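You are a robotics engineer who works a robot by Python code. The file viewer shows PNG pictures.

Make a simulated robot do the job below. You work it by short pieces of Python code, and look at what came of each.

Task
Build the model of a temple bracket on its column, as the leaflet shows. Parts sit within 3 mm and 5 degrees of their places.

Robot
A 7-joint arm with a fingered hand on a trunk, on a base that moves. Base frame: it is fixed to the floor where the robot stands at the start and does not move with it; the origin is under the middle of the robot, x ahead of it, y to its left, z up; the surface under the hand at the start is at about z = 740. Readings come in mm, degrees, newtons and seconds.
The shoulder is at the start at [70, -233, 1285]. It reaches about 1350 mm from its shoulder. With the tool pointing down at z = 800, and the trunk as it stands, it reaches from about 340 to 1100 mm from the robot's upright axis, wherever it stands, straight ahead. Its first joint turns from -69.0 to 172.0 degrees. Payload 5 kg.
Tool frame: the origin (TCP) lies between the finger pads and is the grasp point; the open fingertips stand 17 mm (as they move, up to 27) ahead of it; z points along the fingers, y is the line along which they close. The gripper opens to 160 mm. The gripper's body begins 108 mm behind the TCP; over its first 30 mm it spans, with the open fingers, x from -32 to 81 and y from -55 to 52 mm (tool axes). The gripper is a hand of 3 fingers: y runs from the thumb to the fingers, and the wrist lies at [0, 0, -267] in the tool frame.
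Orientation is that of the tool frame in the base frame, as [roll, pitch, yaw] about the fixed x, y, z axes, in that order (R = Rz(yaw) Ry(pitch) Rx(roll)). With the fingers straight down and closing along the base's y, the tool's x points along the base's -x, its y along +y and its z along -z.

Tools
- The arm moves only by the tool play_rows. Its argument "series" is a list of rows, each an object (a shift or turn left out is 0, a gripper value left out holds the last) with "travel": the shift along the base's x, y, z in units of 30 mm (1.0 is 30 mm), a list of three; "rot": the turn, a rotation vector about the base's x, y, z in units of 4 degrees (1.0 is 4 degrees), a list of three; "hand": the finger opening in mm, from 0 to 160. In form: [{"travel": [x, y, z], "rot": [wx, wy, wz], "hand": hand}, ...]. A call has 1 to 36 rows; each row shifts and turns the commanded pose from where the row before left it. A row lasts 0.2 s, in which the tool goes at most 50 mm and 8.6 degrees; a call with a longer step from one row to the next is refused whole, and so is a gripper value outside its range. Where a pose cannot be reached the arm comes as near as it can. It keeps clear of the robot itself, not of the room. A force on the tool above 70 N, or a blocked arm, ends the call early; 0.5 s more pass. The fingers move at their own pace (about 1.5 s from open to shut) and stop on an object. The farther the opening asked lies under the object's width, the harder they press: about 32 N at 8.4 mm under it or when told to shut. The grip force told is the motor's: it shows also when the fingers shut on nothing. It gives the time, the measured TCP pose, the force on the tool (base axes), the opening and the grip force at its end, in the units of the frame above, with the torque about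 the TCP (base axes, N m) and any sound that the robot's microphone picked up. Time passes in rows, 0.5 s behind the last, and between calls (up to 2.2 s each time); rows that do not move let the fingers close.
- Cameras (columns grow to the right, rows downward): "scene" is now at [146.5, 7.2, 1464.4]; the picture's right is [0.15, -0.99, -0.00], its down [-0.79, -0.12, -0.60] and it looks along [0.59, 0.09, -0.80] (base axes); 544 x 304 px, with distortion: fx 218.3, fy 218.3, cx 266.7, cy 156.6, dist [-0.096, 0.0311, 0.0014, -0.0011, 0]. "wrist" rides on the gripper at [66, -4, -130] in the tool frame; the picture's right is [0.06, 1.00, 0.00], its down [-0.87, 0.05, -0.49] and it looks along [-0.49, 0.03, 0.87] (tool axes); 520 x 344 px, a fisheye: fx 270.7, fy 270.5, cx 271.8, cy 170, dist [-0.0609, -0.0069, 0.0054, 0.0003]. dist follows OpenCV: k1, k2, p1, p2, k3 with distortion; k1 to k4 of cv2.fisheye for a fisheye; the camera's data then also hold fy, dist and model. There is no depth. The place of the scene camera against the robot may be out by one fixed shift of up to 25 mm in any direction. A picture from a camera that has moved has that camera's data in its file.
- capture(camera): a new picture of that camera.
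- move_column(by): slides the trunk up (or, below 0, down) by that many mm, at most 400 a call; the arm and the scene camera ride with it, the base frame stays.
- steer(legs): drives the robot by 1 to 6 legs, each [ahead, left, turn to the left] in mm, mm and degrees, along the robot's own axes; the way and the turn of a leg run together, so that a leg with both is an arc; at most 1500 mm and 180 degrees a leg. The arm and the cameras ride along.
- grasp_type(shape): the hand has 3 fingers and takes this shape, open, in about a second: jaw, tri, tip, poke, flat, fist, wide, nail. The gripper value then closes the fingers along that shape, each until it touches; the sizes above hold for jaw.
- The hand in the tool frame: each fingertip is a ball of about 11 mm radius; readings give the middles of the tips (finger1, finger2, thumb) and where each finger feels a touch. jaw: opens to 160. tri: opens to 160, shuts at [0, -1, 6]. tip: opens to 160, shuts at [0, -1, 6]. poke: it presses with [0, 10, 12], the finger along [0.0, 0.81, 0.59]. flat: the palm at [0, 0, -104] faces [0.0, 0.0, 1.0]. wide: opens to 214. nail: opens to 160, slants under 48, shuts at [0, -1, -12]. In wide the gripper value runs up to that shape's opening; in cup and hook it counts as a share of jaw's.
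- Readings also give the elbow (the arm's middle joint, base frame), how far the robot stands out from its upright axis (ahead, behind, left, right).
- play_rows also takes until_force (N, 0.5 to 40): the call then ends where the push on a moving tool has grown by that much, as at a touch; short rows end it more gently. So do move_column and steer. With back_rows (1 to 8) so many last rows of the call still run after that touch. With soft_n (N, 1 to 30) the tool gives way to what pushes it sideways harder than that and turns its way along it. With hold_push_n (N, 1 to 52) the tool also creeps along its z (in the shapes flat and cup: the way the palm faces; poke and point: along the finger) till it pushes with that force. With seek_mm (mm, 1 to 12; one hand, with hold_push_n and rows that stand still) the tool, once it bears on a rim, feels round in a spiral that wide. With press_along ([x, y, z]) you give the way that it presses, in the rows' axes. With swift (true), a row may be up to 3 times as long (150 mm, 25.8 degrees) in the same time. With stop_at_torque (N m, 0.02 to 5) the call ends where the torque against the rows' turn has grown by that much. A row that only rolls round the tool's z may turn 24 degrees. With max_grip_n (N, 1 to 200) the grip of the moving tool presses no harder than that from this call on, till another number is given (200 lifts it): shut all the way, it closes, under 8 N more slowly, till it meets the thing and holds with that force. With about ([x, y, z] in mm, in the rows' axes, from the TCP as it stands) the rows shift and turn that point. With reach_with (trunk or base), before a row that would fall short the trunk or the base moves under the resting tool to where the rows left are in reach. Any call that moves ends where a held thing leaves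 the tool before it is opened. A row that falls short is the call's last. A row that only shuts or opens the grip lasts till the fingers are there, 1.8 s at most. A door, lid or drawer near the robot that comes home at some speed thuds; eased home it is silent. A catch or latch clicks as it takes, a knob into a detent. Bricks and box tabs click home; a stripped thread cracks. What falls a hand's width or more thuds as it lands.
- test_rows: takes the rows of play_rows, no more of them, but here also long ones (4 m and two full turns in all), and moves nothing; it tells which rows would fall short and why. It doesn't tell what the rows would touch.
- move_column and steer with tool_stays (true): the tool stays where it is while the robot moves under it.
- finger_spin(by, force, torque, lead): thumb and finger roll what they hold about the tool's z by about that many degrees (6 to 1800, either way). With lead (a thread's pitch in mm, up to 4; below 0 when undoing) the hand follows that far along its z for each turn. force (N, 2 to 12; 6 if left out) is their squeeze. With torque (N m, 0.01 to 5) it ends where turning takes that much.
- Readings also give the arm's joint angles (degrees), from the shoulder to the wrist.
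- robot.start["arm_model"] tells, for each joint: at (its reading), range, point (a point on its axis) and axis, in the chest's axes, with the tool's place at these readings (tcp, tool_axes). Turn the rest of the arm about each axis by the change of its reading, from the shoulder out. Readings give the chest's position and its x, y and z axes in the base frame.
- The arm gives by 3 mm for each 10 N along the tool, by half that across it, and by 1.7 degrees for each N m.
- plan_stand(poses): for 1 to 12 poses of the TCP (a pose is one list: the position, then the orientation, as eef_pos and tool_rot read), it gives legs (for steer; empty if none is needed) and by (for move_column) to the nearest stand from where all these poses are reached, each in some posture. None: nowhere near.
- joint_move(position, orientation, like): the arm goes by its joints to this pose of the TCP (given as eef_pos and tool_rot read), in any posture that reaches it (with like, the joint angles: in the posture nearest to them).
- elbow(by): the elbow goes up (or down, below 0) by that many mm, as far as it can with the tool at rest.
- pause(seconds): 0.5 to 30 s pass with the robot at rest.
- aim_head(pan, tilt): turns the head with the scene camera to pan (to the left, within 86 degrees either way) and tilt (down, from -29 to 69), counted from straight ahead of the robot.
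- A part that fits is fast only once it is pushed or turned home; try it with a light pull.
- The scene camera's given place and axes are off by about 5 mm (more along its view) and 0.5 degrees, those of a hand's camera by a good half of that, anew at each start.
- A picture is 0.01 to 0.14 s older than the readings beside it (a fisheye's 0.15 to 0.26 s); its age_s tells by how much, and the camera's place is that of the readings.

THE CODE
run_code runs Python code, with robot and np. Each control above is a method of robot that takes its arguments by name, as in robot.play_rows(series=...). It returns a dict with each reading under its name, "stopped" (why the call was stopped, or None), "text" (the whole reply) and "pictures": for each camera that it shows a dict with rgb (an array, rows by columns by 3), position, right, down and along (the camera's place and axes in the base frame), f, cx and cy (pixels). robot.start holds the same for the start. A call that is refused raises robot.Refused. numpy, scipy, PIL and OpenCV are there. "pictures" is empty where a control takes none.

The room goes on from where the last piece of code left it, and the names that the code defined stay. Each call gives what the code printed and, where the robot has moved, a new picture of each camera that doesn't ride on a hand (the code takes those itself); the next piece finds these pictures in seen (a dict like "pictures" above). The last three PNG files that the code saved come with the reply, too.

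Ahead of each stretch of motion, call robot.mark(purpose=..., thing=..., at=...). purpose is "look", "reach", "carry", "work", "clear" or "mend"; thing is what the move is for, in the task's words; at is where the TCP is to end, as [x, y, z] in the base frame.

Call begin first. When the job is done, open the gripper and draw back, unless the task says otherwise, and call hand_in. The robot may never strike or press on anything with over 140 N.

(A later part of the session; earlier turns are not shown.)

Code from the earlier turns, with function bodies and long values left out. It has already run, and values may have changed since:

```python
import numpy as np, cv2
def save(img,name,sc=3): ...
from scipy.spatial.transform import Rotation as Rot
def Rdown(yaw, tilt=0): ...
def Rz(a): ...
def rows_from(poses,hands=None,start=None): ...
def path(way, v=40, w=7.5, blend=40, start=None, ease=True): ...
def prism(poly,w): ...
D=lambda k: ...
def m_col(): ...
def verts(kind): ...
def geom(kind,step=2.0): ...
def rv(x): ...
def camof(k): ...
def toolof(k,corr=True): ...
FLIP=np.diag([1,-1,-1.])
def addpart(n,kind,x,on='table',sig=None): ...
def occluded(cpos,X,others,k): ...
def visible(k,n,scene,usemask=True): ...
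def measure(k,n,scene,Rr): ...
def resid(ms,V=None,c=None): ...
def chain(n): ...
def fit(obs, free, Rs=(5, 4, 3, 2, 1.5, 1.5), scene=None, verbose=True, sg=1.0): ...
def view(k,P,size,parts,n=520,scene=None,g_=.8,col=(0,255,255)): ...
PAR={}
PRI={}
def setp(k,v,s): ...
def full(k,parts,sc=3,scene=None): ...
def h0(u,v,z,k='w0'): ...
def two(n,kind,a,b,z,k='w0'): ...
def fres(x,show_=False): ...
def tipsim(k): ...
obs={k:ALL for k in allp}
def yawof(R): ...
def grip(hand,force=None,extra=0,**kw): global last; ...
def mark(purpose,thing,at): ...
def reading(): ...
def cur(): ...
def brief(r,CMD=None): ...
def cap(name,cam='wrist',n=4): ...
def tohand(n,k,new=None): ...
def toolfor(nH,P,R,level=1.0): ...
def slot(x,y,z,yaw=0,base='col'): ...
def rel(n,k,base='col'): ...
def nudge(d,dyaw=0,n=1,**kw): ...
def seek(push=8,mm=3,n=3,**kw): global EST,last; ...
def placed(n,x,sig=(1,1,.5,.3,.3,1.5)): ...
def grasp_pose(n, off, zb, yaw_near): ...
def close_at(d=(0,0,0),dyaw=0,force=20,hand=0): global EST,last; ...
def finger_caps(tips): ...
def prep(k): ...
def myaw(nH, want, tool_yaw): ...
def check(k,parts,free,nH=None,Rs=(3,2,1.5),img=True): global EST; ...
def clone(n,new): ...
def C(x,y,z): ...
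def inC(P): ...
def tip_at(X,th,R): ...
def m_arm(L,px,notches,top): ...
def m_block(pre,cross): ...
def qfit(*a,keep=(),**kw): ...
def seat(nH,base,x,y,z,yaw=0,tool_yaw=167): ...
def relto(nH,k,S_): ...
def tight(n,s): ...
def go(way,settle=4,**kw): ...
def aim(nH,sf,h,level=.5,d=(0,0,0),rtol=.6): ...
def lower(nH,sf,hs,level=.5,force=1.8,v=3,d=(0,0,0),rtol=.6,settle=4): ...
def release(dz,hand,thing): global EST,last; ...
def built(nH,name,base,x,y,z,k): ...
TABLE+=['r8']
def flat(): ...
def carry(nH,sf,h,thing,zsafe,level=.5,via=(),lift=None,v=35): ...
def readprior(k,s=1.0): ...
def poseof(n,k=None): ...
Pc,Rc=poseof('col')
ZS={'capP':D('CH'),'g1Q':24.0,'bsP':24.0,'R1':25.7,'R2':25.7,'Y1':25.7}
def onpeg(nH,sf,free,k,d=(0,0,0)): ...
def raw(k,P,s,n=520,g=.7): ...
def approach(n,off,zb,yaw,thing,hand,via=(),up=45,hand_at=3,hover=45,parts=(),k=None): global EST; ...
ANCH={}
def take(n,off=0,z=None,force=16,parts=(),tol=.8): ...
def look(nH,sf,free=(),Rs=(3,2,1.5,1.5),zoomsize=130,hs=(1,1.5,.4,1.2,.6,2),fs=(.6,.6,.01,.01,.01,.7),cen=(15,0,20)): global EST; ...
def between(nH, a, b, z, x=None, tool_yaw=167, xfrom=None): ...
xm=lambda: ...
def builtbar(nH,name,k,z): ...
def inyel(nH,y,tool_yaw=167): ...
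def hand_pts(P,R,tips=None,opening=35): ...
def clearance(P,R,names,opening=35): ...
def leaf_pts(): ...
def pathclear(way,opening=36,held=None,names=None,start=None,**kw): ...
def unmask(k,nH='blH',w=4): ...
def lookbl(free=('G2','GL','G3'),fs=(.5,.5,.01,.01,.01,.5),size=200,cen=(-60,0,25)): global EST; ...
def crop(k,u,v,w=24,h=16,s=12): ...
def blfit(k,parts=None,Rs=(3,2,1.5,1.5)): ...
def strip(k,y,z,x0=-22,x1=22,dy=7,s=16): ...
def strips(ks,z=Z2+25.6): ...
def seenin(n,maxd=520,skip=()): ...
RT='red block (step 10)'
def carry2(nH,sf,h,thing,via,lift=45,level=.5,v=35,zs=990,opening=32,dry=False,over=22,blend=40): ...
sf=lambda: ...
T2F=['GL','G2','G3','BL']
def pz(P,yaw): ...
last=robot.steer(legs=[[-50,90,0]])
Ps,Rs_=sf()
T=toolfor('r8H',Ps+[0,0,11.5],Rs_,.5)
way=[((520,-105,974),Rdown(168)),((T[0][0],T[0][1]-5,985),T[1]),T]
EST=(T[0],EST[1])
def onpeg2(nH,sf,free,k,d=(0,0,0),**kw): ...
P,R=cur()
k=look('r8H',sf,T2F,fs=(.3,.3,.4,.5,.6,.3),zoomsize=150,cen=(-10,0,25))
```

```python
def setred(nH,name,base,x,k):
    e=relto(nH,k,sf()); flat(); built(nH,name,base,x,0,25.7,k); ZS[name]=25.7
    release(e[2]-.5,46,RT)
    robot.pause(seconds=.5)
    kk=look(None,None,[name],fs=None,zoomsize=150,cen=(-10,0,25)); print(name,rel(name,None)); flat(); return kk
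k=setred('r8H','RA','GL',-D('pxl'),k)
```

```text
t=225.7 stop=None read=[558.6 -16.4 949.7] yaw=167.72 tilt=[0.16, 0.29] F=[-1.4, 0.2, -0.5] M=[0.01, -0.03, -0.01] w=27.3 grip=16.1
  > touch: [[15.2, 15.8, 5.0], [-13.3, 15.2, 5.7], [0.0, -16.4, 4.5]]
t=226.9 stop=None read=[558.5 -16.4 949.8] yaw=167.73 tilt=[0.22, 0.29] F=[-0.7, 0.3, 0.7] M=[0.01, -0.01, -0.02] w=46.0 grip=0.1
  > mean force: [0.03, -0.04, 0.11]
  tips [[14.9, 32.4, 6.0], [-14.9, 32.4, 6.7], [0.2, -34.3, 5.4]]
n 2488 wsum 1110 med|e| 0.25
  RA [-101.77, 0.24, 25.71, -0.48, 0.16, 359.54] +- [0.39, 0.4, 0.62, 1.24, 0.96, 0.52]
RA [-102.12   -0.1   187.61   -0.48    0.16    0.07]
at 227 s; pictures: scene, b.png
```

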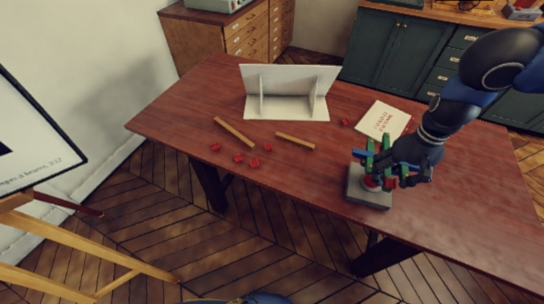

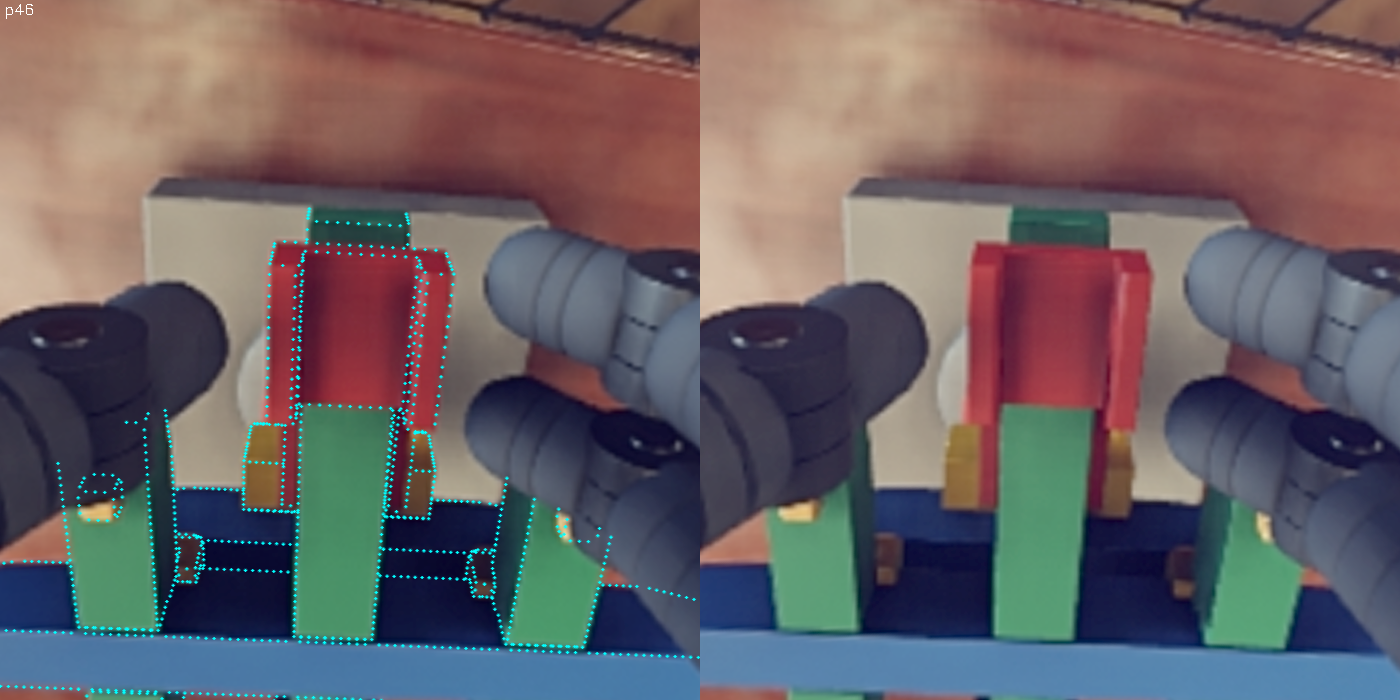

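```python
def reachok(way,**kw):
    rows=rows_from(path(way,**kw)); 
    if len(rows)>36: rows=rows_from(path(way,v=80,w=15,blend=kw.get('blend',40)))
    t=robot.test_rows(series=rows)['text']
    if 'every row is in reach' not in t: print(t); return False
    return True
def approach2(n,off,zb,yaw,thing,hand,via,up=42,parts=(),hover=45,opening=46):
    P,R=cur(); G=grasp_pose(n,off,zb,yaw); way=[(P+[0,0,up],R)]+list(via)+[(G[0]+[0,0,hover],G[1]),G]
    pathclear(way,opening=opening,blend=30)
    assert reachok(way,blend=30)
    approach(n,off,zb,yaw,thing,hand,via=via,up=up,parts=parts,hover=hover); print(last['joint angles'])
def carry2(nH,sf,h,thing,via,lift=45,level=.5,v=35,zs=990,opening=32,dry=False,over=22,blend=40):
    Ps,Rs_=sf(); T=toolfor(nH,Ps+[0,0,h],Rs_,level); P,R=cur(); print('hover',T[0],yawof(T[1]))
    way=[(P+[0,0,lift],R)]+list(via)+[((T[0][0],T[0][1],max(zs,T[0][2]+over)),T[1]),T]
    pathclear(way,opening=opening,held=nH,blend=blend)
    assert reachok(way,blend=blend,v=v)
    if dry: return way
    mark('carry',thing,T[0]-[0,0,h]); r=go(way,blend=blend,v=v); assert not r['stopped']; print(last['joint angles'])
approach2('r6',0,15.7,167,RT,44,via=[((830,-30,985),Rdown(180)),((985,0,870),Rdown(193))],parts=['ws1'])
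```

```text
r6 (6.5, [1005.0, 9.0, 766.0])
   RA (6.9, [558.0, -16.0, 953.0])
   G3 (16.6, [558.0, -16.0, 953.0])
   leaf (18.3, [1005.0, 9.0, 762.0])
   GL (19.9, [558.0, -16.0, 953.0])
   G2 (25.3, [558.0, -16.0, 953.0])
   R2 (34.0, [558.0, -16.0, 953.0])
grasp [1004.7     8.79  761.96] 193.94208680648808
t=231.5 stop=None read=[1003.7    8.2  758.8] yaw=193.84 tilt=[-0.15, -0.22] F=[0.0, 0.5, 0.8] M=[-0.02, 0.01, -0.01] w=43.4 grip=0.0 err=[-1.  -0.6 -3.2] [-0.22, 0.15, -0.1]
  > mean force: [0.09, 0.25, -0.57]
n 180 wsum 81 med|e| 0.20
  r6 [1006.25, 9.72, 0.0, 0.0, 0.0, 14.97] +- [1.37, 1.36, 0.01, 0.01, 0.01, 0.5]
  pic_r6a [1.21, 0.38, 1.16, -0.03, 0.01, -0.04] +- [1.34, 1.34, 0.61, 0.08, 0.08, 0.08]
in hand [  -2.7    -0.88  -19.15   -0.18    0.2  -178.87]
[94.5, 21.7, -125.5, 62.3, -61.2, 18.5, 27.6]
at 232 s; pictures: scene, a.png
```

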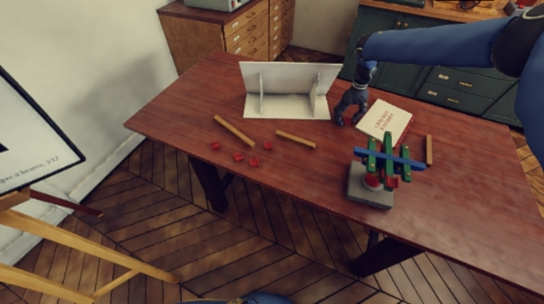

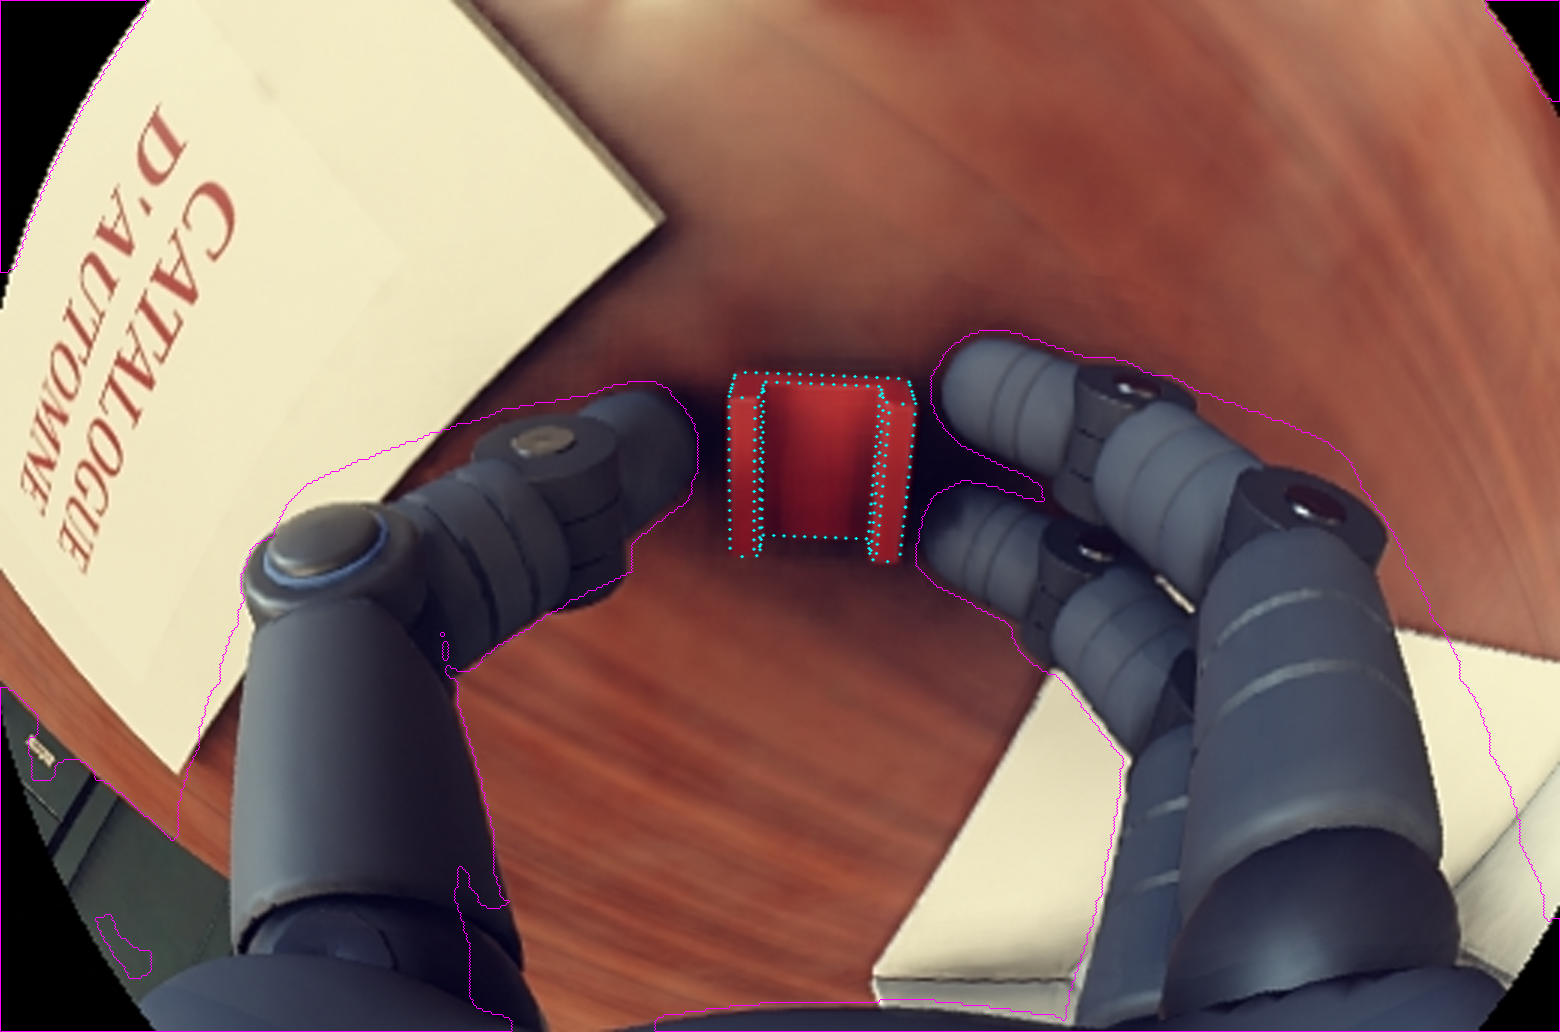

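```python
take('r6',off=0,z=-20.8,force=16)
assert len(last['touch'])==3 and abs(PAR['r6H'][0])<1.8 and abs((PAR['r6H'][5]%180+90)%180-90)<3
TABLE.remove('r6')
sf=lambda: seat('r6H','GL',D('pxl'),0,25.7)
carry2('r6H',sf,10.5,RT,[((860,-35,965),Rdown(176))],zs=985)
k=look('r6H',sf,T2F,fs=(.4,.4,.01,.01,.01,.3),zoomsize=170,cen=(15,0,25))
```

```text
t=232.8 stop=None read=[1006.2    9.4  760.8] yaw=193.85 tilt=[-0.13, -0.19] F=[-0.4, 0.6, -0.8] M=[0.01, -0.02, -0.01] w=28.1 grip=15.7
  > touch: [[15.0, 16.5, 6.1], [-14.0, 16.6, 5.9], [0.3, -16.3, 4.5]]
  tips [[15.2, 25.1, 5.6], [-15.1, 25.2, 6.5], [-0.7, -25.2, 3.8]]
n 160 wsum 54 med|e| 0.22
  r6H [1.11, -0.01, -21.07, 0.05, 0.23, -179.8] +- [0.28, 0.42, 0.57, 1.24, 0.47, 0.69]
bottom over table -0.27
anchor [-20.91  -0.18   0.2 ]
hover [757.79 -58.83 959.83] 167.6016956116415
   GL* (8.7, [758.0, -59.0, 960.0])
   GL (19.2, [758.0, -59.0, 960.0])
   leaf (24.1, [1006.0, 9.0, 765.0])
   G3 (25.9, [758.0, -59.0, 960.0])
   G2 (34.0, [758.0, -59.0, 960.0])
   R1* (35.1, [758.0, -59.0, 960.0])
   G2* (37.8, [758.0, -59.0, 960.0])
t=236.3 stop=None read=[759.6 -58.1 960.6] yaw=167.66 tilt=[-0.06, 0.1] F=[0.6, 0.0, -0.8] M=[0.0, -0.01, 0.0] w=28.1 grip=16.2 err=[1.8 0.7 0.8] [0.05, -0.05, 0.06]
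  > mean force: [-0.07, 0.07, -0.46]
  > touch: [[14.7, 16.1, 6.3], [-14.5, 17.4, 6.2], [-0.2, -15.4, 5.2]]
[116.0, 47.6, -122.7, 109.3, -72.3, 11.7, 68.3]
n 1477 wsum 645 med|e| 0.17
  r6H [0.68, -0.77, -20.86, 0.27, 0.17, -179.54] +- [0.23, 0.35, 0.36, 1.04, 0.54, 0.62]
  GL [-0.35, 0.38, 161.9, 0.0, 0.0, 0.62] +- [0.4, 0.19, 0.01, 0.01, 0.01, 0.17]
  G2 [0.08, -53.55, 161.9, 0.0, 0.0, 0.53] +- [0.25, 0.21, 0.01, 0.01, 0.01, 0.22]
  G3 [-0.84, 54.72, 161.9, 0.0, 0.0, 180.45] +- [0.22, 0.19, 0.01, 0.01, 0.01, 0.21]
  BL [-0.09, 0.51, 161.9, 0.0, 0.0, 90.5] +- [0.3, 0.29, 0.01, 0.01, 0.01, 0.21]
p47 held vs seat [ 2.67  1.28 11.9  -0.23 -0.11  0.17]
at 236 s; pictures: scene, b.png
```

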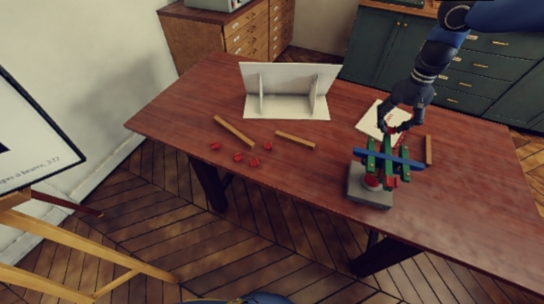

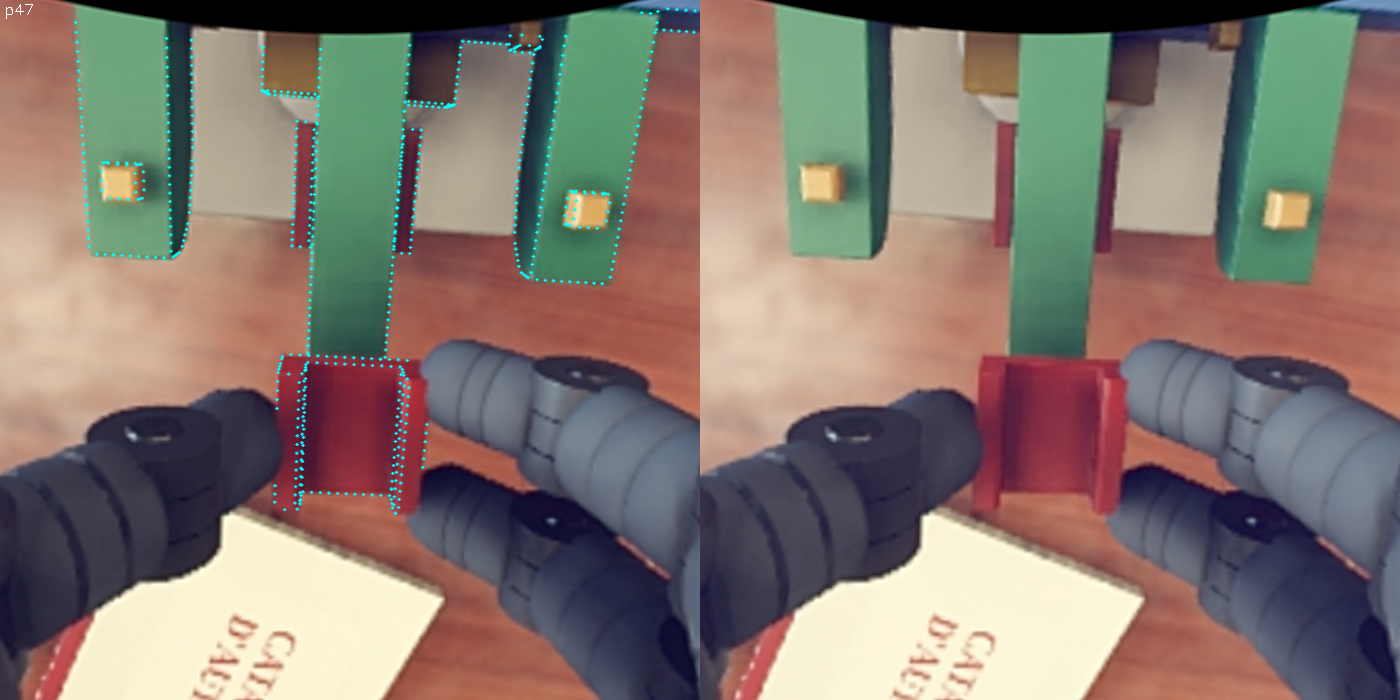

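```python
k=onpeg2('r6H',sf,T2F,k,d=(.2,0,0),zoomsize=150,cen=(15,0,25))
```

```text
t=237.7 stop=None read=[757.6 -59.5 958.2] yaw=167.62 tilt=[-0.02, 0.08] F=[-0.8, 0.7, 1.0] M=[0.01, -0.01, 0.0] w=28.1 grip=15.7 err=[0.3 0.1 0.5] [0.01, 0.03, 0.03]
  > mean force: [-0.31, 0.02, -0.3]
  > touch: [[15.3, 15.5, 6.1], [-13.9, 17.4, 5.7], [-0.6, -16.1, 5.2]]
n 1508 wsum 640 med|e| 0.16
  r6H [0.64, -0.8, -20.88, 0.11, 0.2, -179.54] +- [0.23, 0.35, 0.36, 1.04, 0.54, 0.65]
  GL [-0.35, 0.34, 161.9, 0.0, 0.0, 0.69] +- [0.3, 0.17, 0.01, 0.01, 0.01, 0.16]
  G2 [0.26, -53.59, 161.9, 0.0, 0.0, 0.6] +- [0.23, 0.18, 0.01, 0.01, 0.01, 0.2]
  G3 [-0.8, 54.7, 161.9, 0.0, 0.0, 180.5] +- [0.2, 0.17, 0.01, 0.01, 0.01, 0.2]
  BL [-0.05, 0.48, 161.9, 0.0, 0.0, 90.48] +- [0.23, 0.24, 0.01, 0.01, 0.01, 0.17]
p48 held vs seat [ 0.36  0.19  8.78 -0.09 -0.16  0.12]
t=239.3 stop=stopped in row 6: the force on the tool changed by as much as was asked; the commanded pose now lies on the row's line, as far along as the tool got read=[755.4 -59.6 953.2] yaw=167.61 tilt=[-0.02, 0.08] F=[0.0, 0.2, 2.3] M=[0.0, 0.02, -0.01] w=28.3 grip=16.0 err=[-1.9 -0.   0.3] [0.02, 0.0, -0.0]
  > mean force: [0.54, 0.2, 1.18]
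  > touch: [[14.7, 15.6, 5.5], [-14.5, 17.3, 5.8], [-0.3, -16.1, 5.0]]
  > stopped in row 6: the force on the tool changed by as much as was asked; the commanded pose now lies on the row's line, as far along as the tool got
n 1532 wsum 694 med|e| 0.20
  r6H [0.49, -0.82, -20.83, 0.02, 0.31, -179.69] +- [0.23, 0.35, 0.36, 1.04, 0.55, 0.65]
  GL [-0.35, 0.3, 161.88, 0.05, 0.09, 0.66] +- [0.3, 0.21, 0.38, 0.43, 0.55, 0.18]
  G2 [0.45, -53.55, 161.85, 0.1, 0.38, 0.66] +- [0.21, 0.2, 0.37, 0.35, 0.49, 0.22]
  G3 [-0.55, 54.72, 161.94, 0.21, 0.36, 180.47] +- [0.2, 0.19, 0.35, 0.34, 0.43, 0.22]
  BL [0.19, 0.5, 161.9, 0.04, 0.37, 90.46] +- [0.21, 0.27, 0.35, 0.35, 0.42, 0.13]
p49 held vs seat [-1.01  0.29  4.47 -0.04 -0.38 -0.05]
at 239 s; pictures: scene, b.png
```

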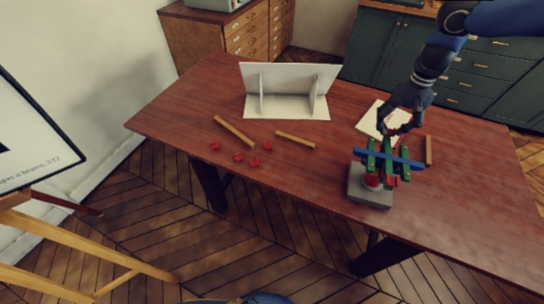

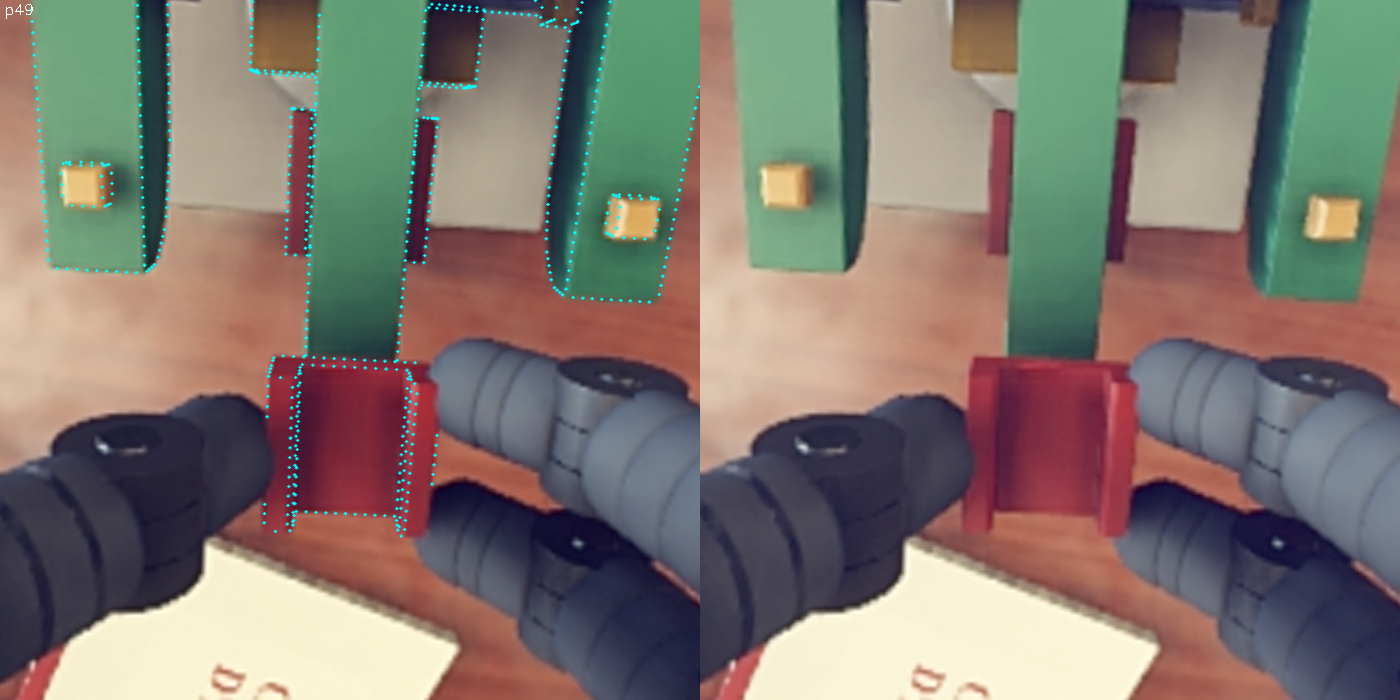

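```python
flat(); P,R=cur()
go([(P+Rc@[1.7,-.15,.7],R)],v=1.0,blend=.1,ease=False,settle=3)
k=look('r6H',sf,T2F,fs=(.3,.3,.4,.5,.6,.3),zoomsize=150,cen=(15,0,25))
```

```text
t=240.4 stop=None read=[757.8 -59.6 954.2] yaw=167.64 tilt=[-0.08, 0.08] F=[-0.5, 0.0, -0.2] M=[-0.01, -0.03, -0.04] w=28.9 grip=15.8 err=[0.2 0.  0.1] [0.04, 0.16, 0.07]
  > mean force: [0.12, -0.11, -0.24]
  > touch: [[15.9, 16.0, 5.4], [-13.8, 15.4, 6.5], [-0.8, -16.4, 4.2]]
n 1461 wsum 649 med|e| 0.15
  r6H [0.6, -0.72, -20.9, 0.04, 0.28, -179.49] +- [0.22, 0.35, 0.36, 1.05, 0.54, 0.61]
  GL [-0.35, 0.29, 161.92, 0.02, -0.01, 0.71] +- [0.3, 0.22, 0.38, 0.43, 0.55, 0.17]
  G2 [0.57, -53.61, 161.9, 0.12, 0.19, 0.62] +- [0.22, 0.2, 0.37, 0.35, 0.49, 0.22]
  G3 [-0.49, 54.71, 161.96, 0.17, -0.11, 180.5] +- [0.21, 0.2, 0.36, 0.35, 0.45, 0.23]
  BL [0.19, 0.49, 161.9, -0.01, -0.05, 90.5] +- [0.24, 0.28, 0.37, 0.37, 0.45, 0.17]
p50 held vs seat [ 1.28  0.29  5.01 -0.05 -0.21  0.17]
at 240 s; pictures: scene, b.png
```

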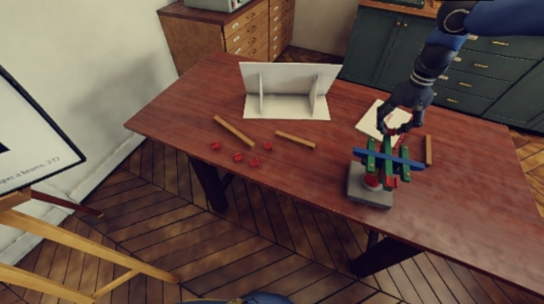

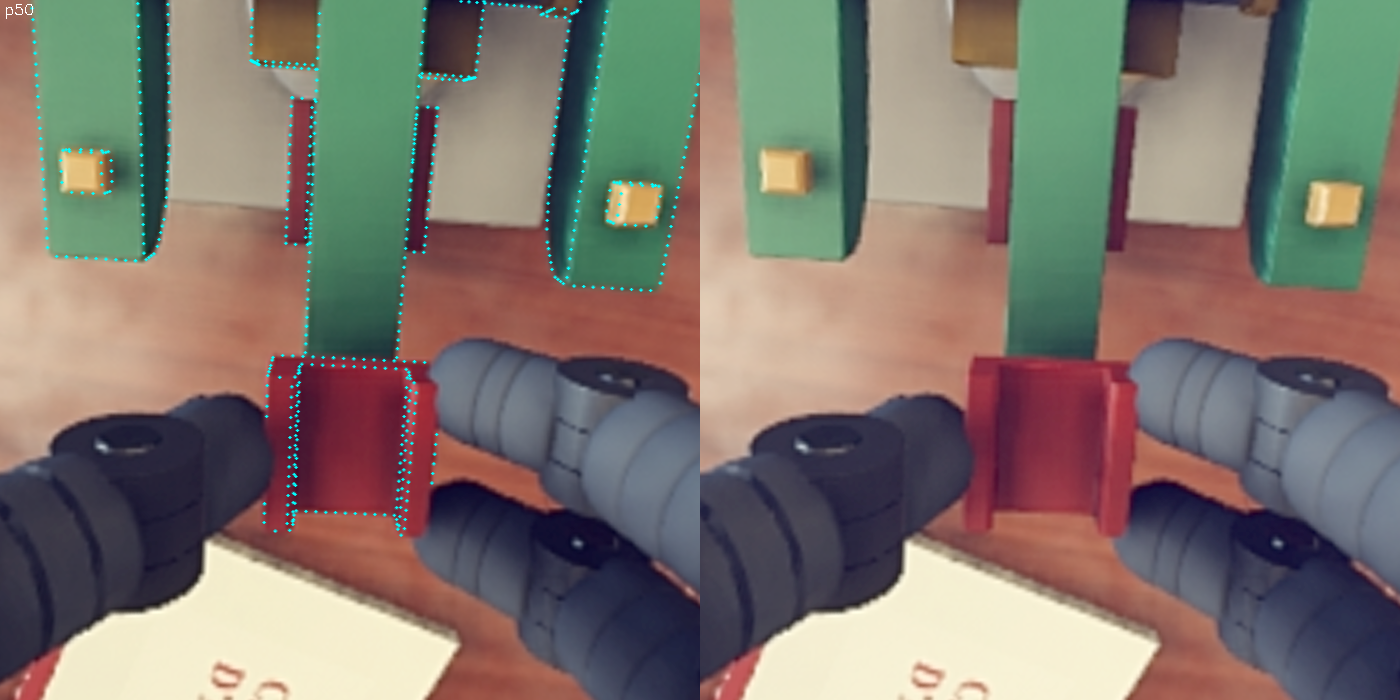

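```python
flat(); PAR['GL'][0]=0.2; P,R=cur()
go([(P+Rc@[-.1,-.1,-3],R)],v=1.5,blend=.1,ease=False,settle=4,until_force=1.6)
k=look('r6H',sf,T2F,fs=(.3,.3,.4,.5,.6,.3),zoomsize=150,cen=(15,0,25))
```

```text
t=242.0 stop=None read=[758.3 -60.3 951.4] yaw=167.61 tilt=[-0.08, 0.04] F=[-0.1, 0.5, 0.5] M=[0.0, 0.01, 0.03] w=29.0 grip=16.6 err=[ 0.  -0.8  0.2] [-0.02, 0.02, -0.02]
  > mean force: [-0.04, 0.18, -0.07]
  > touch: [[14.3, 16.2, 5.7], [-13.4, 15.9, 5.5], [-0.8, -15.9, 3.9]]
n 1436 wsum 650 med|e| 0.16
  r6H [0.56, -0.67, -20.81, -0.13, 0.33, -179.54] +- [0.22, 0.36, 0.36, 1.05, 0.54, 0.63]
  GL [0.2, 0.29, 161.89, -0.0, 0.05, 0.73] +- [0.3, 0.21, 0.38, 0.43, 0.54, 0.17]
  G2 [0.58, -53.6, 161.84, 0.08, 0.12, 0.64] +- [0.22, 0.2, 0.37, 0.35, 0.49, 0.23]
  G3 [-0.44, 54.64, 161.96, 0.09, -0.08, 180.44] +- [0.21, 0.2, 0.35, 0.35, 0.44, 0.22]
  BL [0.25, 0.46, 161.87, -0.04, 0.03, 90.54] +- [0.22, 0.28, 0.37, 0.37, 0.44, 0.14]
p51 held vs seat [ 1.4  -0.06  2.57  0.09 -0.31  0.08]
at 242 s; pictures: scene, b.png
```

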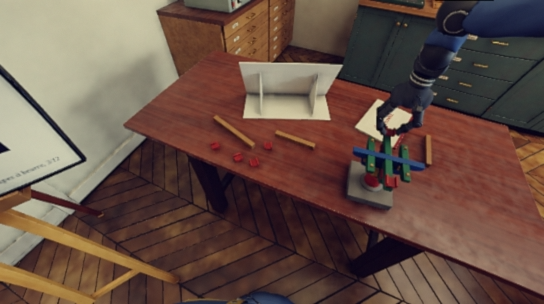

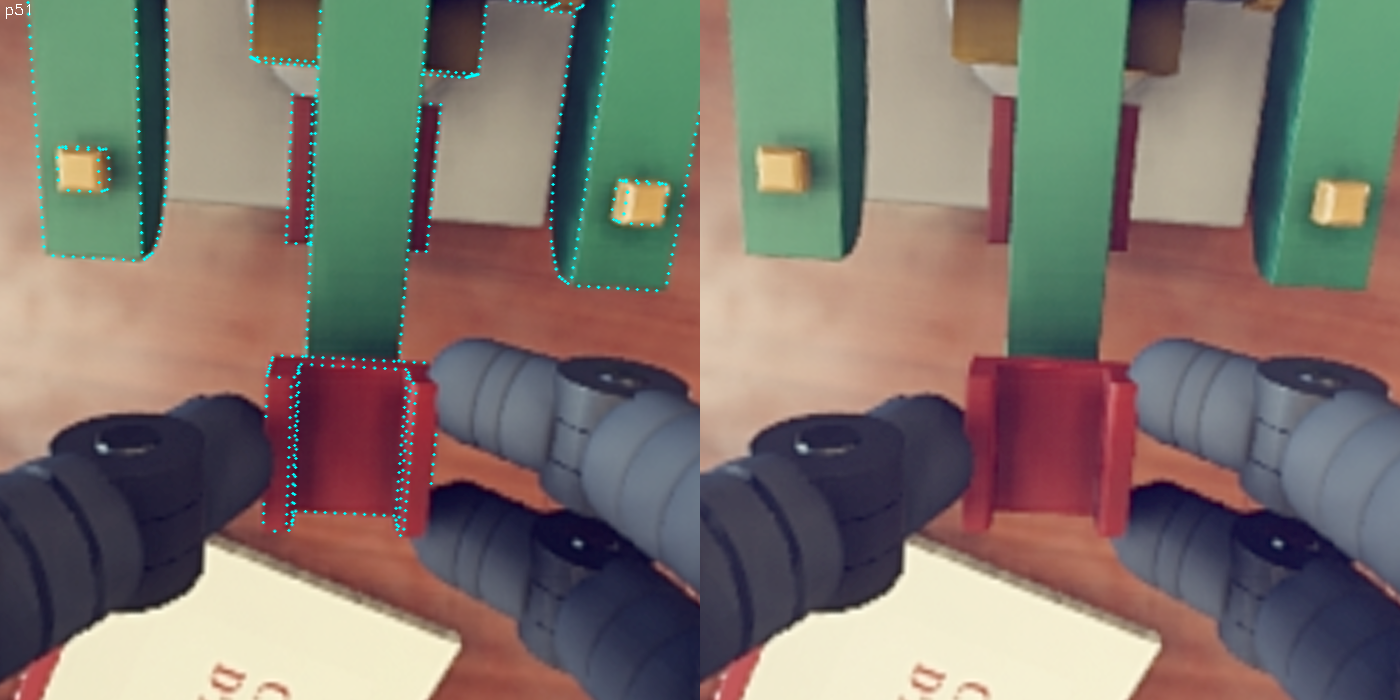

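```python
k=setred('r6H','RB','GL',D('pxl'),k)
```

```text
t=242.7 stop=None read=[757.6 -59.3 949.1] yaw=167.61 tilt=[-0.06, 0.0] F=[-0.1, -0.1, 0.1] M=[-0.01, 0.01, -0.01] w=29.0 grip=16.1
  > touch: [[15.0, 16.0, 6.6], [-14.0, 15.9, 5.8], [-0.1, -15.8, 3.7]]
t=243.9 stop=None read=[757.6 -59.4 949. ] yaw=167.61 tilt=[-0.05, 0.06] F=[0.1, -0.2, 0.1] M=[0.01, 0.03, 0.02] w=45.7 grip=0.0
  > mean force: [-0.06, -0.06, 0.08]
  tips [[15.4, 32.4, 6.2], [-15.0, 33.5, 5.7], [-0.3, -35.6, 4.9]]
n 1424 wsum 665 med|e| 0.17
  RB [102.72, 0.15, 25.84, -0.26, 0.28, -0.54] +- [0.39, 0.42, 0.65, 1.29, 1.0, 0.54]
RB [102.91   1.75 187.74  -0.26   0.28   0.19]
at 244 s; pictures: scene, b.png
```

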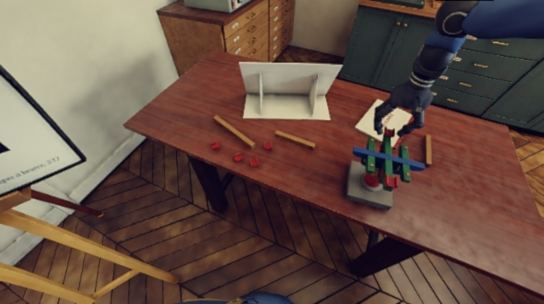

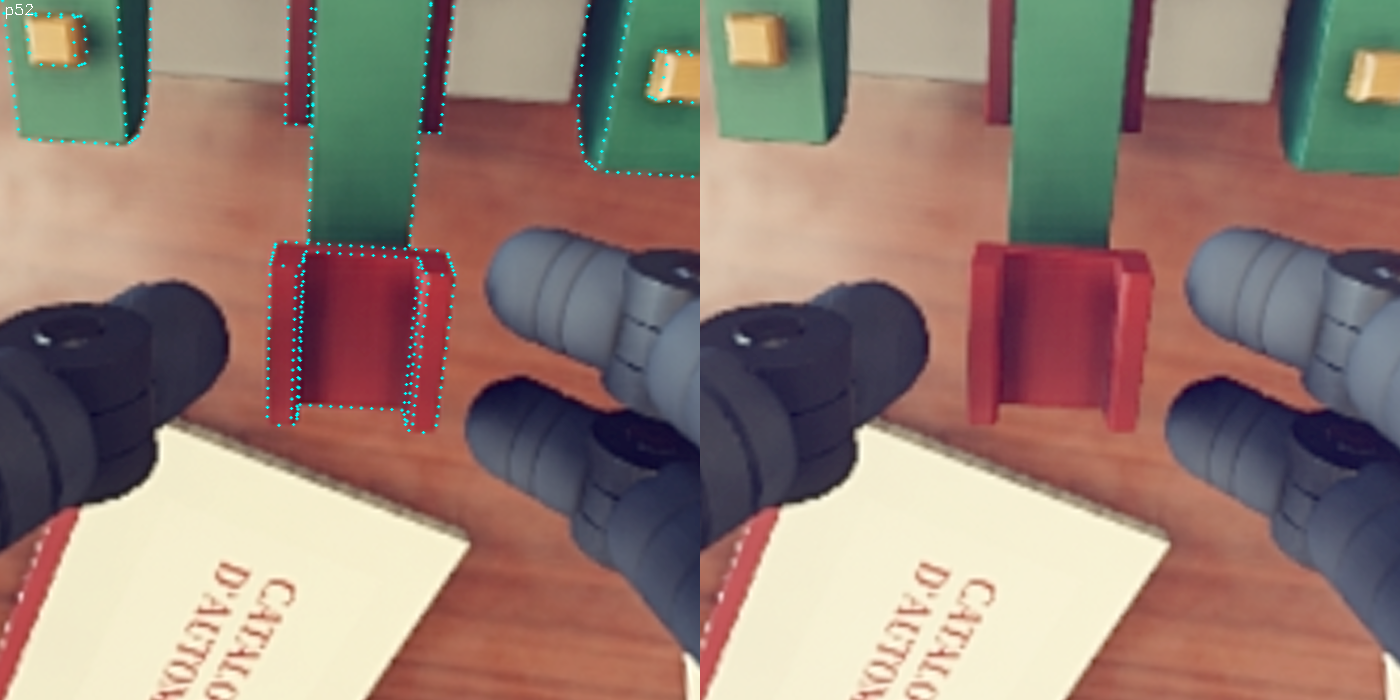

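```python
approach2('r2',0,15.7,167,RT,44,via=[((790,150,985),Rdown(180)),((810,345,865),Rdown(189))],parts=['ws1','wl','r3','r4'],opening=44)
```

```text
wl (-1.5, [812.0, 361.0, 762.0])
   r2 (5.5, [812.0, 361.0, 766.0])
   RB (6.1, [759.0, -59.0, 953.0])
   G3 (18.6, [759.0, -59.0, 953.0])
   GL (19.3, [759.0, -59.0, 953.0])
   G2 (28.0, [759.0, -59.0, 953.0])
   ws1 (31.1, [812.0, 361.0, 762.0])
grasp [812.   361.22 761.96] 189.591638432497
t=248.3 stop=None read=[809.6 359.6 762.8] yaw=189.60 tilt=[0.13, -0.02] F=[-0.5, 0.6, -0.5] M=[0.01, -0.03, -0.01] w=44.4 grip=0.0 err=[-2.4 -1.6  0.9] [-0.02, -0.13, 0.01]
  > mean force: [0.19, 0.28, 0.07]
n 712 wsum 431 med|e| 0.14
  r2 [812.07, 361.44, 0.0, 0.0, 0.0, 9.6] +- [0.15, 0.16, 0.01, 0.01, 0.01, 0.55]
  pic_r2a [1.26, 0.53, 0.28, -0.0, 0.02, -0.03] +- [0.2, 0.21, 0.13, 0.05, 0.07, 0.04]
in hand [  -2.81   -0.83  -22.18   -0.08   -0.13 -179.98]
[96.1, 6.9, -119.5, 89.1, -61.3, 6.1, 70.1]
at 248 s; pictures: scene, a.png
```

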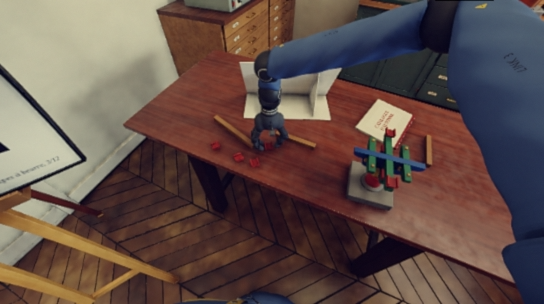

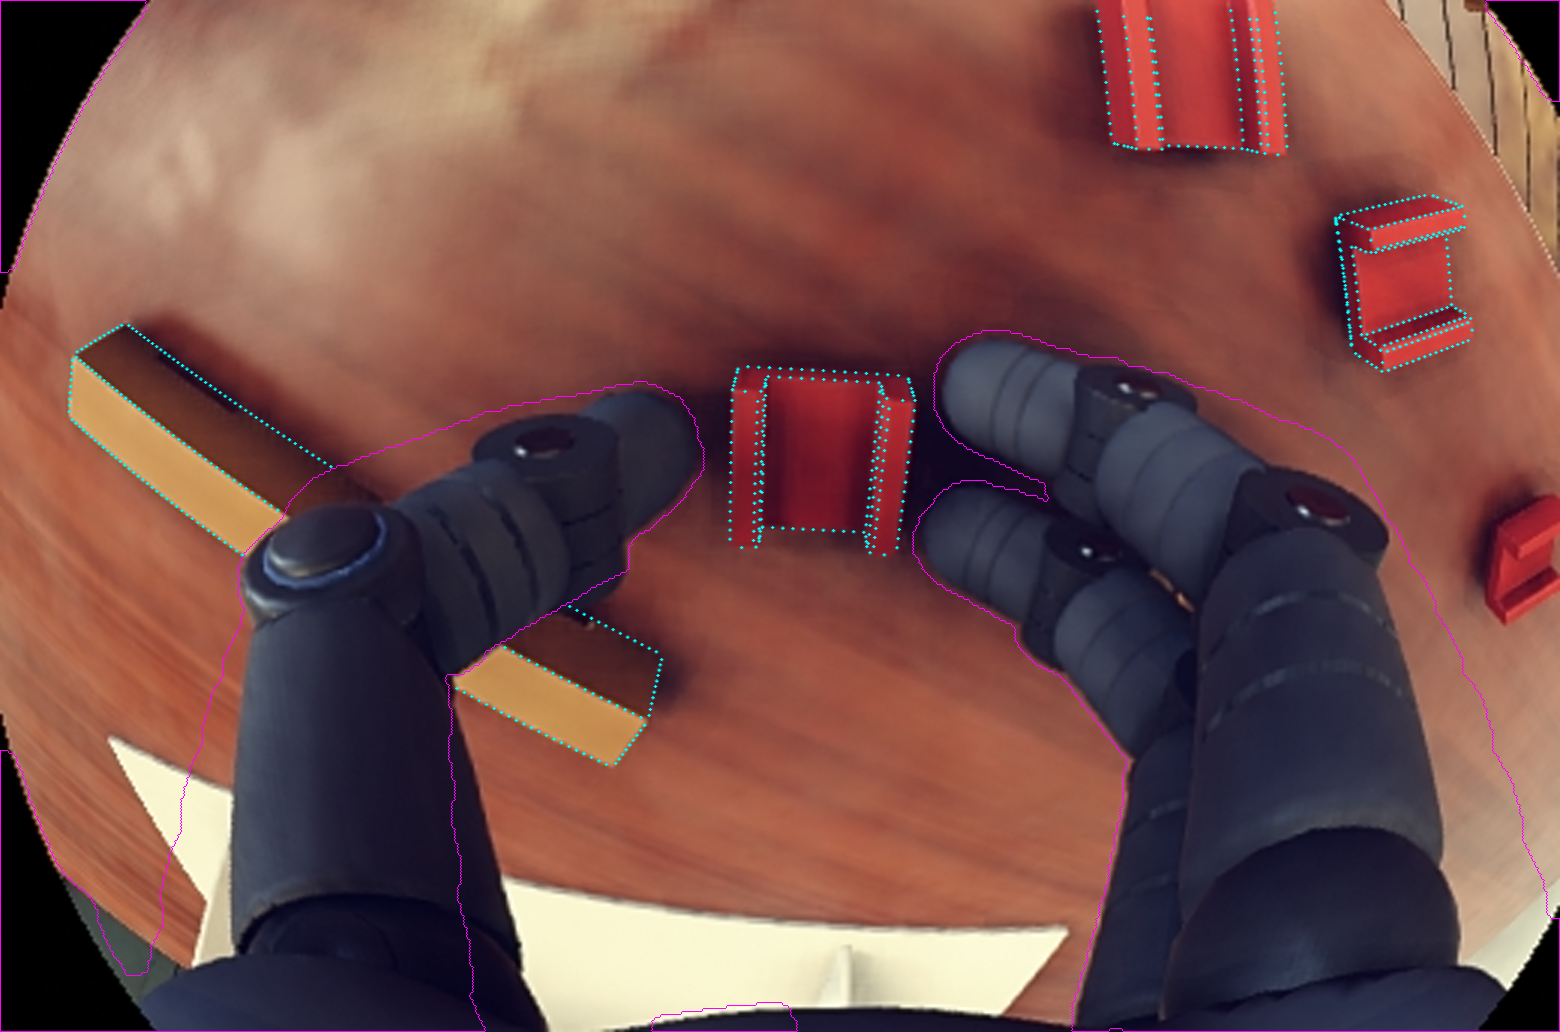

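```python
print(last.get('touch'), clearance(*EST,['wl'],opening=44))
x=PAR['r2H']; B=EST[1]@FLIP; e=np.array([x[0]+.4,x[1]+.4,0]); d=B@e
last=robot.play_rows(series=[{'hand':37,'travel':[float(v)/30 for v in d]},{'travel':[0,0,-1.0/30]},{'hand':0}],max_grip_n=16); brief(last)
EST=(EST[0]+d-[0,0,1.0],EST[1]); x[:3]-=e+[0,0,-1.0]
def after_grip(n,parts=()):
    global EST
    nH=n+'H'; x=PAR[nH]; PRI[nH]=(x.copy(),np.array([1.5,2,.7,1.5,.5,4]))
    k=n+'b'; cap(k); obs[k]=[nH]+list(parts); PRI['pic_'+k]=(PRI['pic_'+k][0],np.array([1,1,1,.08,.08,.08]))
    qfit({k:obs[k]},[nH,'pic_'+k],Rs=(4,3,2,1.5),keep=[nH]); EST=toolof(k)
    P,R=poseof(nH,k); print('bottom over table',round(P[2]-D('tz'),2)); x=PAR[nH]
    t=np.degrees(Rot.from_matrix((EST[1]@FLIP).T@Rz(yawof(R))@Rz(-x[5])).as_rotvec())
    ANCH[nH]=np.array([x[2]-.6*(P[2]-D('tz')),t[0],t[1]]); print('anchor',ANCH[nH])
after_grip('r2',['ws1','r3','r4'])
save(full('r2b',['r2H','ws1','wl','r3','r4','r5']),'a.png',1)
TABLE.remove('r2')
sf=lambda: seat('r2H','G2',D('px'),0,25.7)
_=carry2('r2H',sf,10.5,RT,[((770,140,1000),Rdown(176))],zs=1000,dry=True)
```

```text
None {'wl': -1.7}
t=250.1 stop=None read=[812.5 361.  761.3] yaw=189.57 tilt=[0.11, 0.01] F=[0.3, -0.3, 0.1] M=[0.0, 0.0, 0.01] w=30.2 grip=16.5
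  > touch: [[14.9, 17.1, 6.4], [-15.5, 17.0, 5.9], [0.1, -15.4, 4.1]]
n 677 wsum 391 med|e| 0.15
  r2H [-0.2, -0.94, -20.97, 0.23, -0.05, -178.99] +- [0.29, 0.44, 0.6, 1.29, 0.47, 0.78]
bottom over table -0.83
anchor [-20.47  -0.08  -0.17]
hover [ 698.3  -102.32  959.73] 166.89767203178496
   wl (3.6, [812.0, 362.0, 765.0])
   G2* (8.7, [698.0, -102.0, 960.0])
   RB (11.1, [698.0, -102.0, 960.0])
   G2 (19.9, [698.0, -102.0, 960.0])
   GL (21.2, [698.0, -102.0, 960.0])
   RB* (28.0, [698.0, -102.0, 960.0])
   BL (28.8, [698.0, -102.0, 960.0])
at 250 s; pictures: scene, a.png
```

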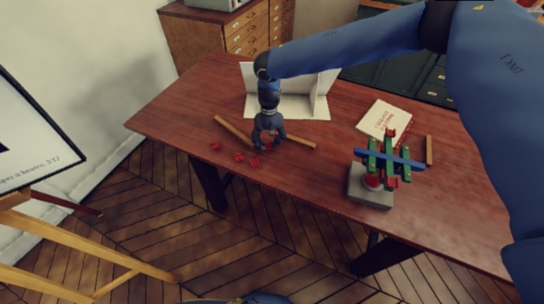

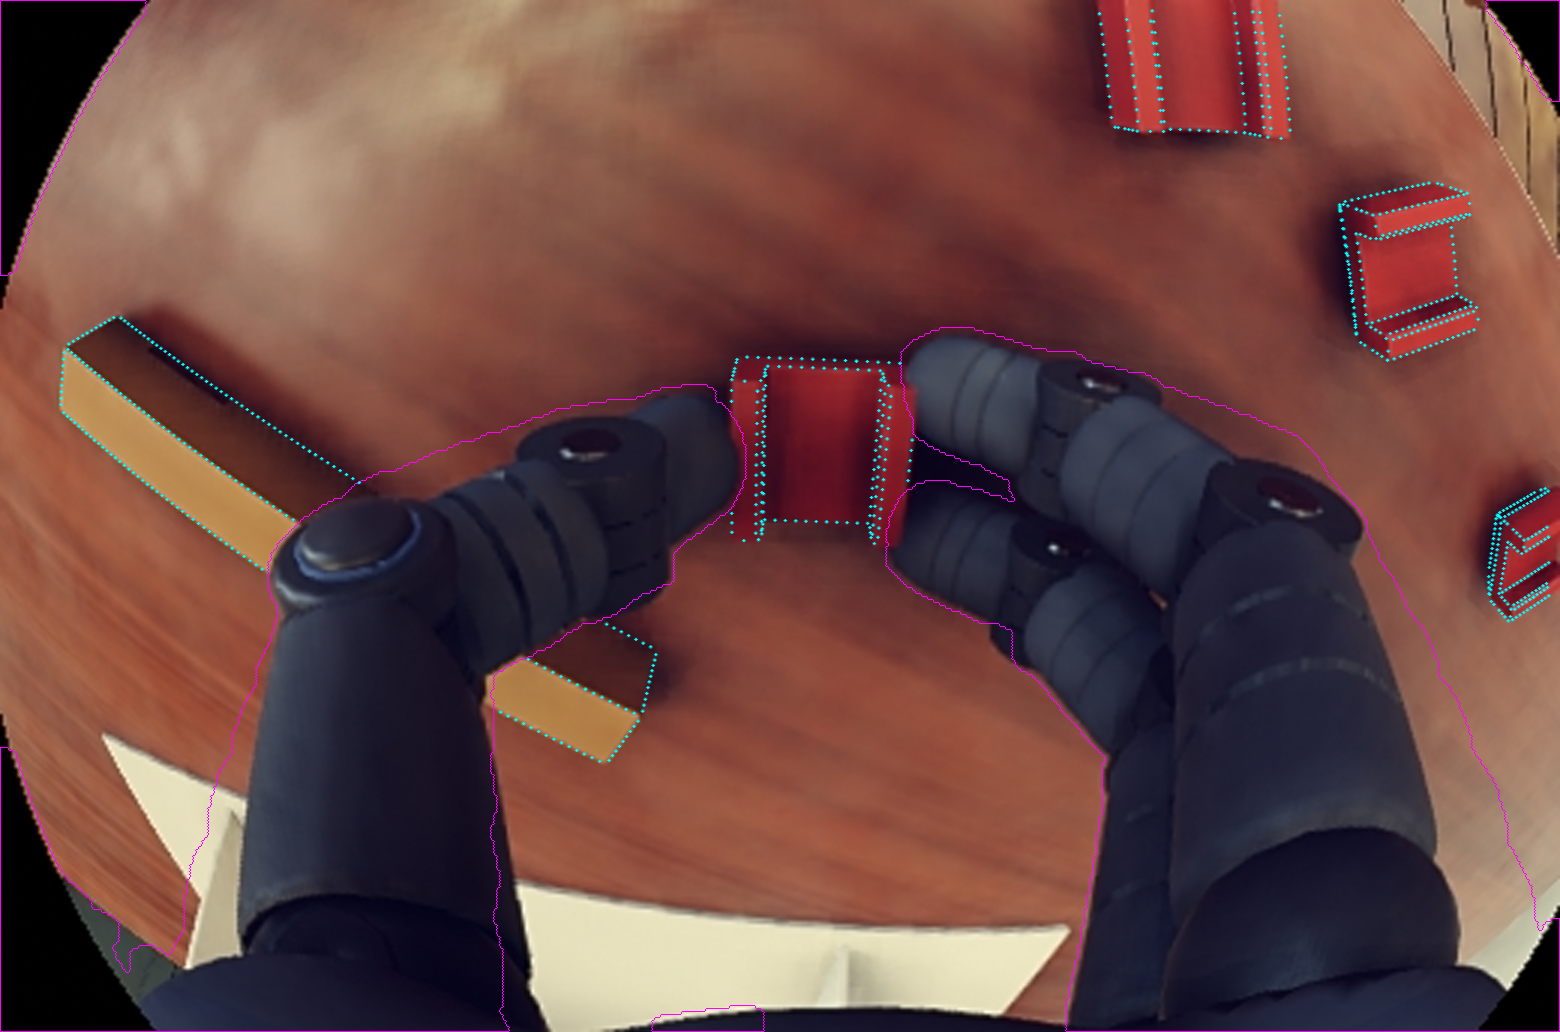

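```python
carry2('r2H',sf,10.5,RT,[((770,140,1000),Rdown(176))],zs=1000)
T2F=['GL','G2','G3','BL']
k=look('r2H',sf,T2F,fs=(.4,.4,.01,.01,.01,.3),zoomsize=170,cen=(15,10,25))
```

```text
hover [ 698.3  -102.32  959.73] 166.89767203178496
   wl (3.6, [812.0, 362.0, 765.0])
   G2* (8.7, [698.0, -102.0, 960.0])
   RB (11.1, [698.0, -102.0, 960.0])
   G2 (19.9, [698.0, -102.0, 960.0])
   GL (21.2, [698.0, -102.0, 960.0])
   RB* (28.0, [698.0, -102.0, 960.0])
   BL (28.8, [698.0, -102.0, 960.0])
t=255.2 stop=None read=[ 698.8 -102.3  959.9] yaw=167.08 tilt=[0.07, 0.19] F=[-0.5, -0.4, -0.1] M=[0.02, 0.02, 0.02] w=30.1 grip=15.9 err=[0.5 0.  0.2] [0.08, -0.02, 0.18]
  > mean force: [-0.01, 0.25, -0.17]
  > touch: [[15.3, 17.1, 5.7], [-15.4, 17.1, 5.8], [0.0, -14.9, 3.5]]
[118.0, 55.7, -123.2, 116.4, -74.6, 9.3, 67.8]
n 1691 wsum 976 med|e| 0.19
  r2H [-0.22, -1.31, -20.41, -0.07, -0.07, -179.49] +- [0.23, 0.35, 0.36, 1.04, 0.53, 0.6]
  GL [0.27, 0.52, 161.9, 0.0, 0.0, 0.73] +- [0.22, 0.15, 0.01, 0.01, 0.01, 0.12]
  G2 [0.57, -53.34, 161.9, 0.0, 0.0, 0.59] +- [0.27, 0.15, 0.01, 0.01, 0.01, 0.19]
  G3 [-0.39, 54.94, 161.9, 0.0, 0.0, 180.45] +- [0.22, 0.17, 0.01, 0.01, 0.01, 0.17]
  BL [0.12, 0.72, 161.9, 0.0, 0.0, 90.52] +- [0.12, 0.22, 0.01, 0.01, 0.01, 0.06]
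p53 held vs seat [ 0.61  0.36 10.65  0.27 -0.03 -0.31]
at 255 s; pictures: scene, b.png
```

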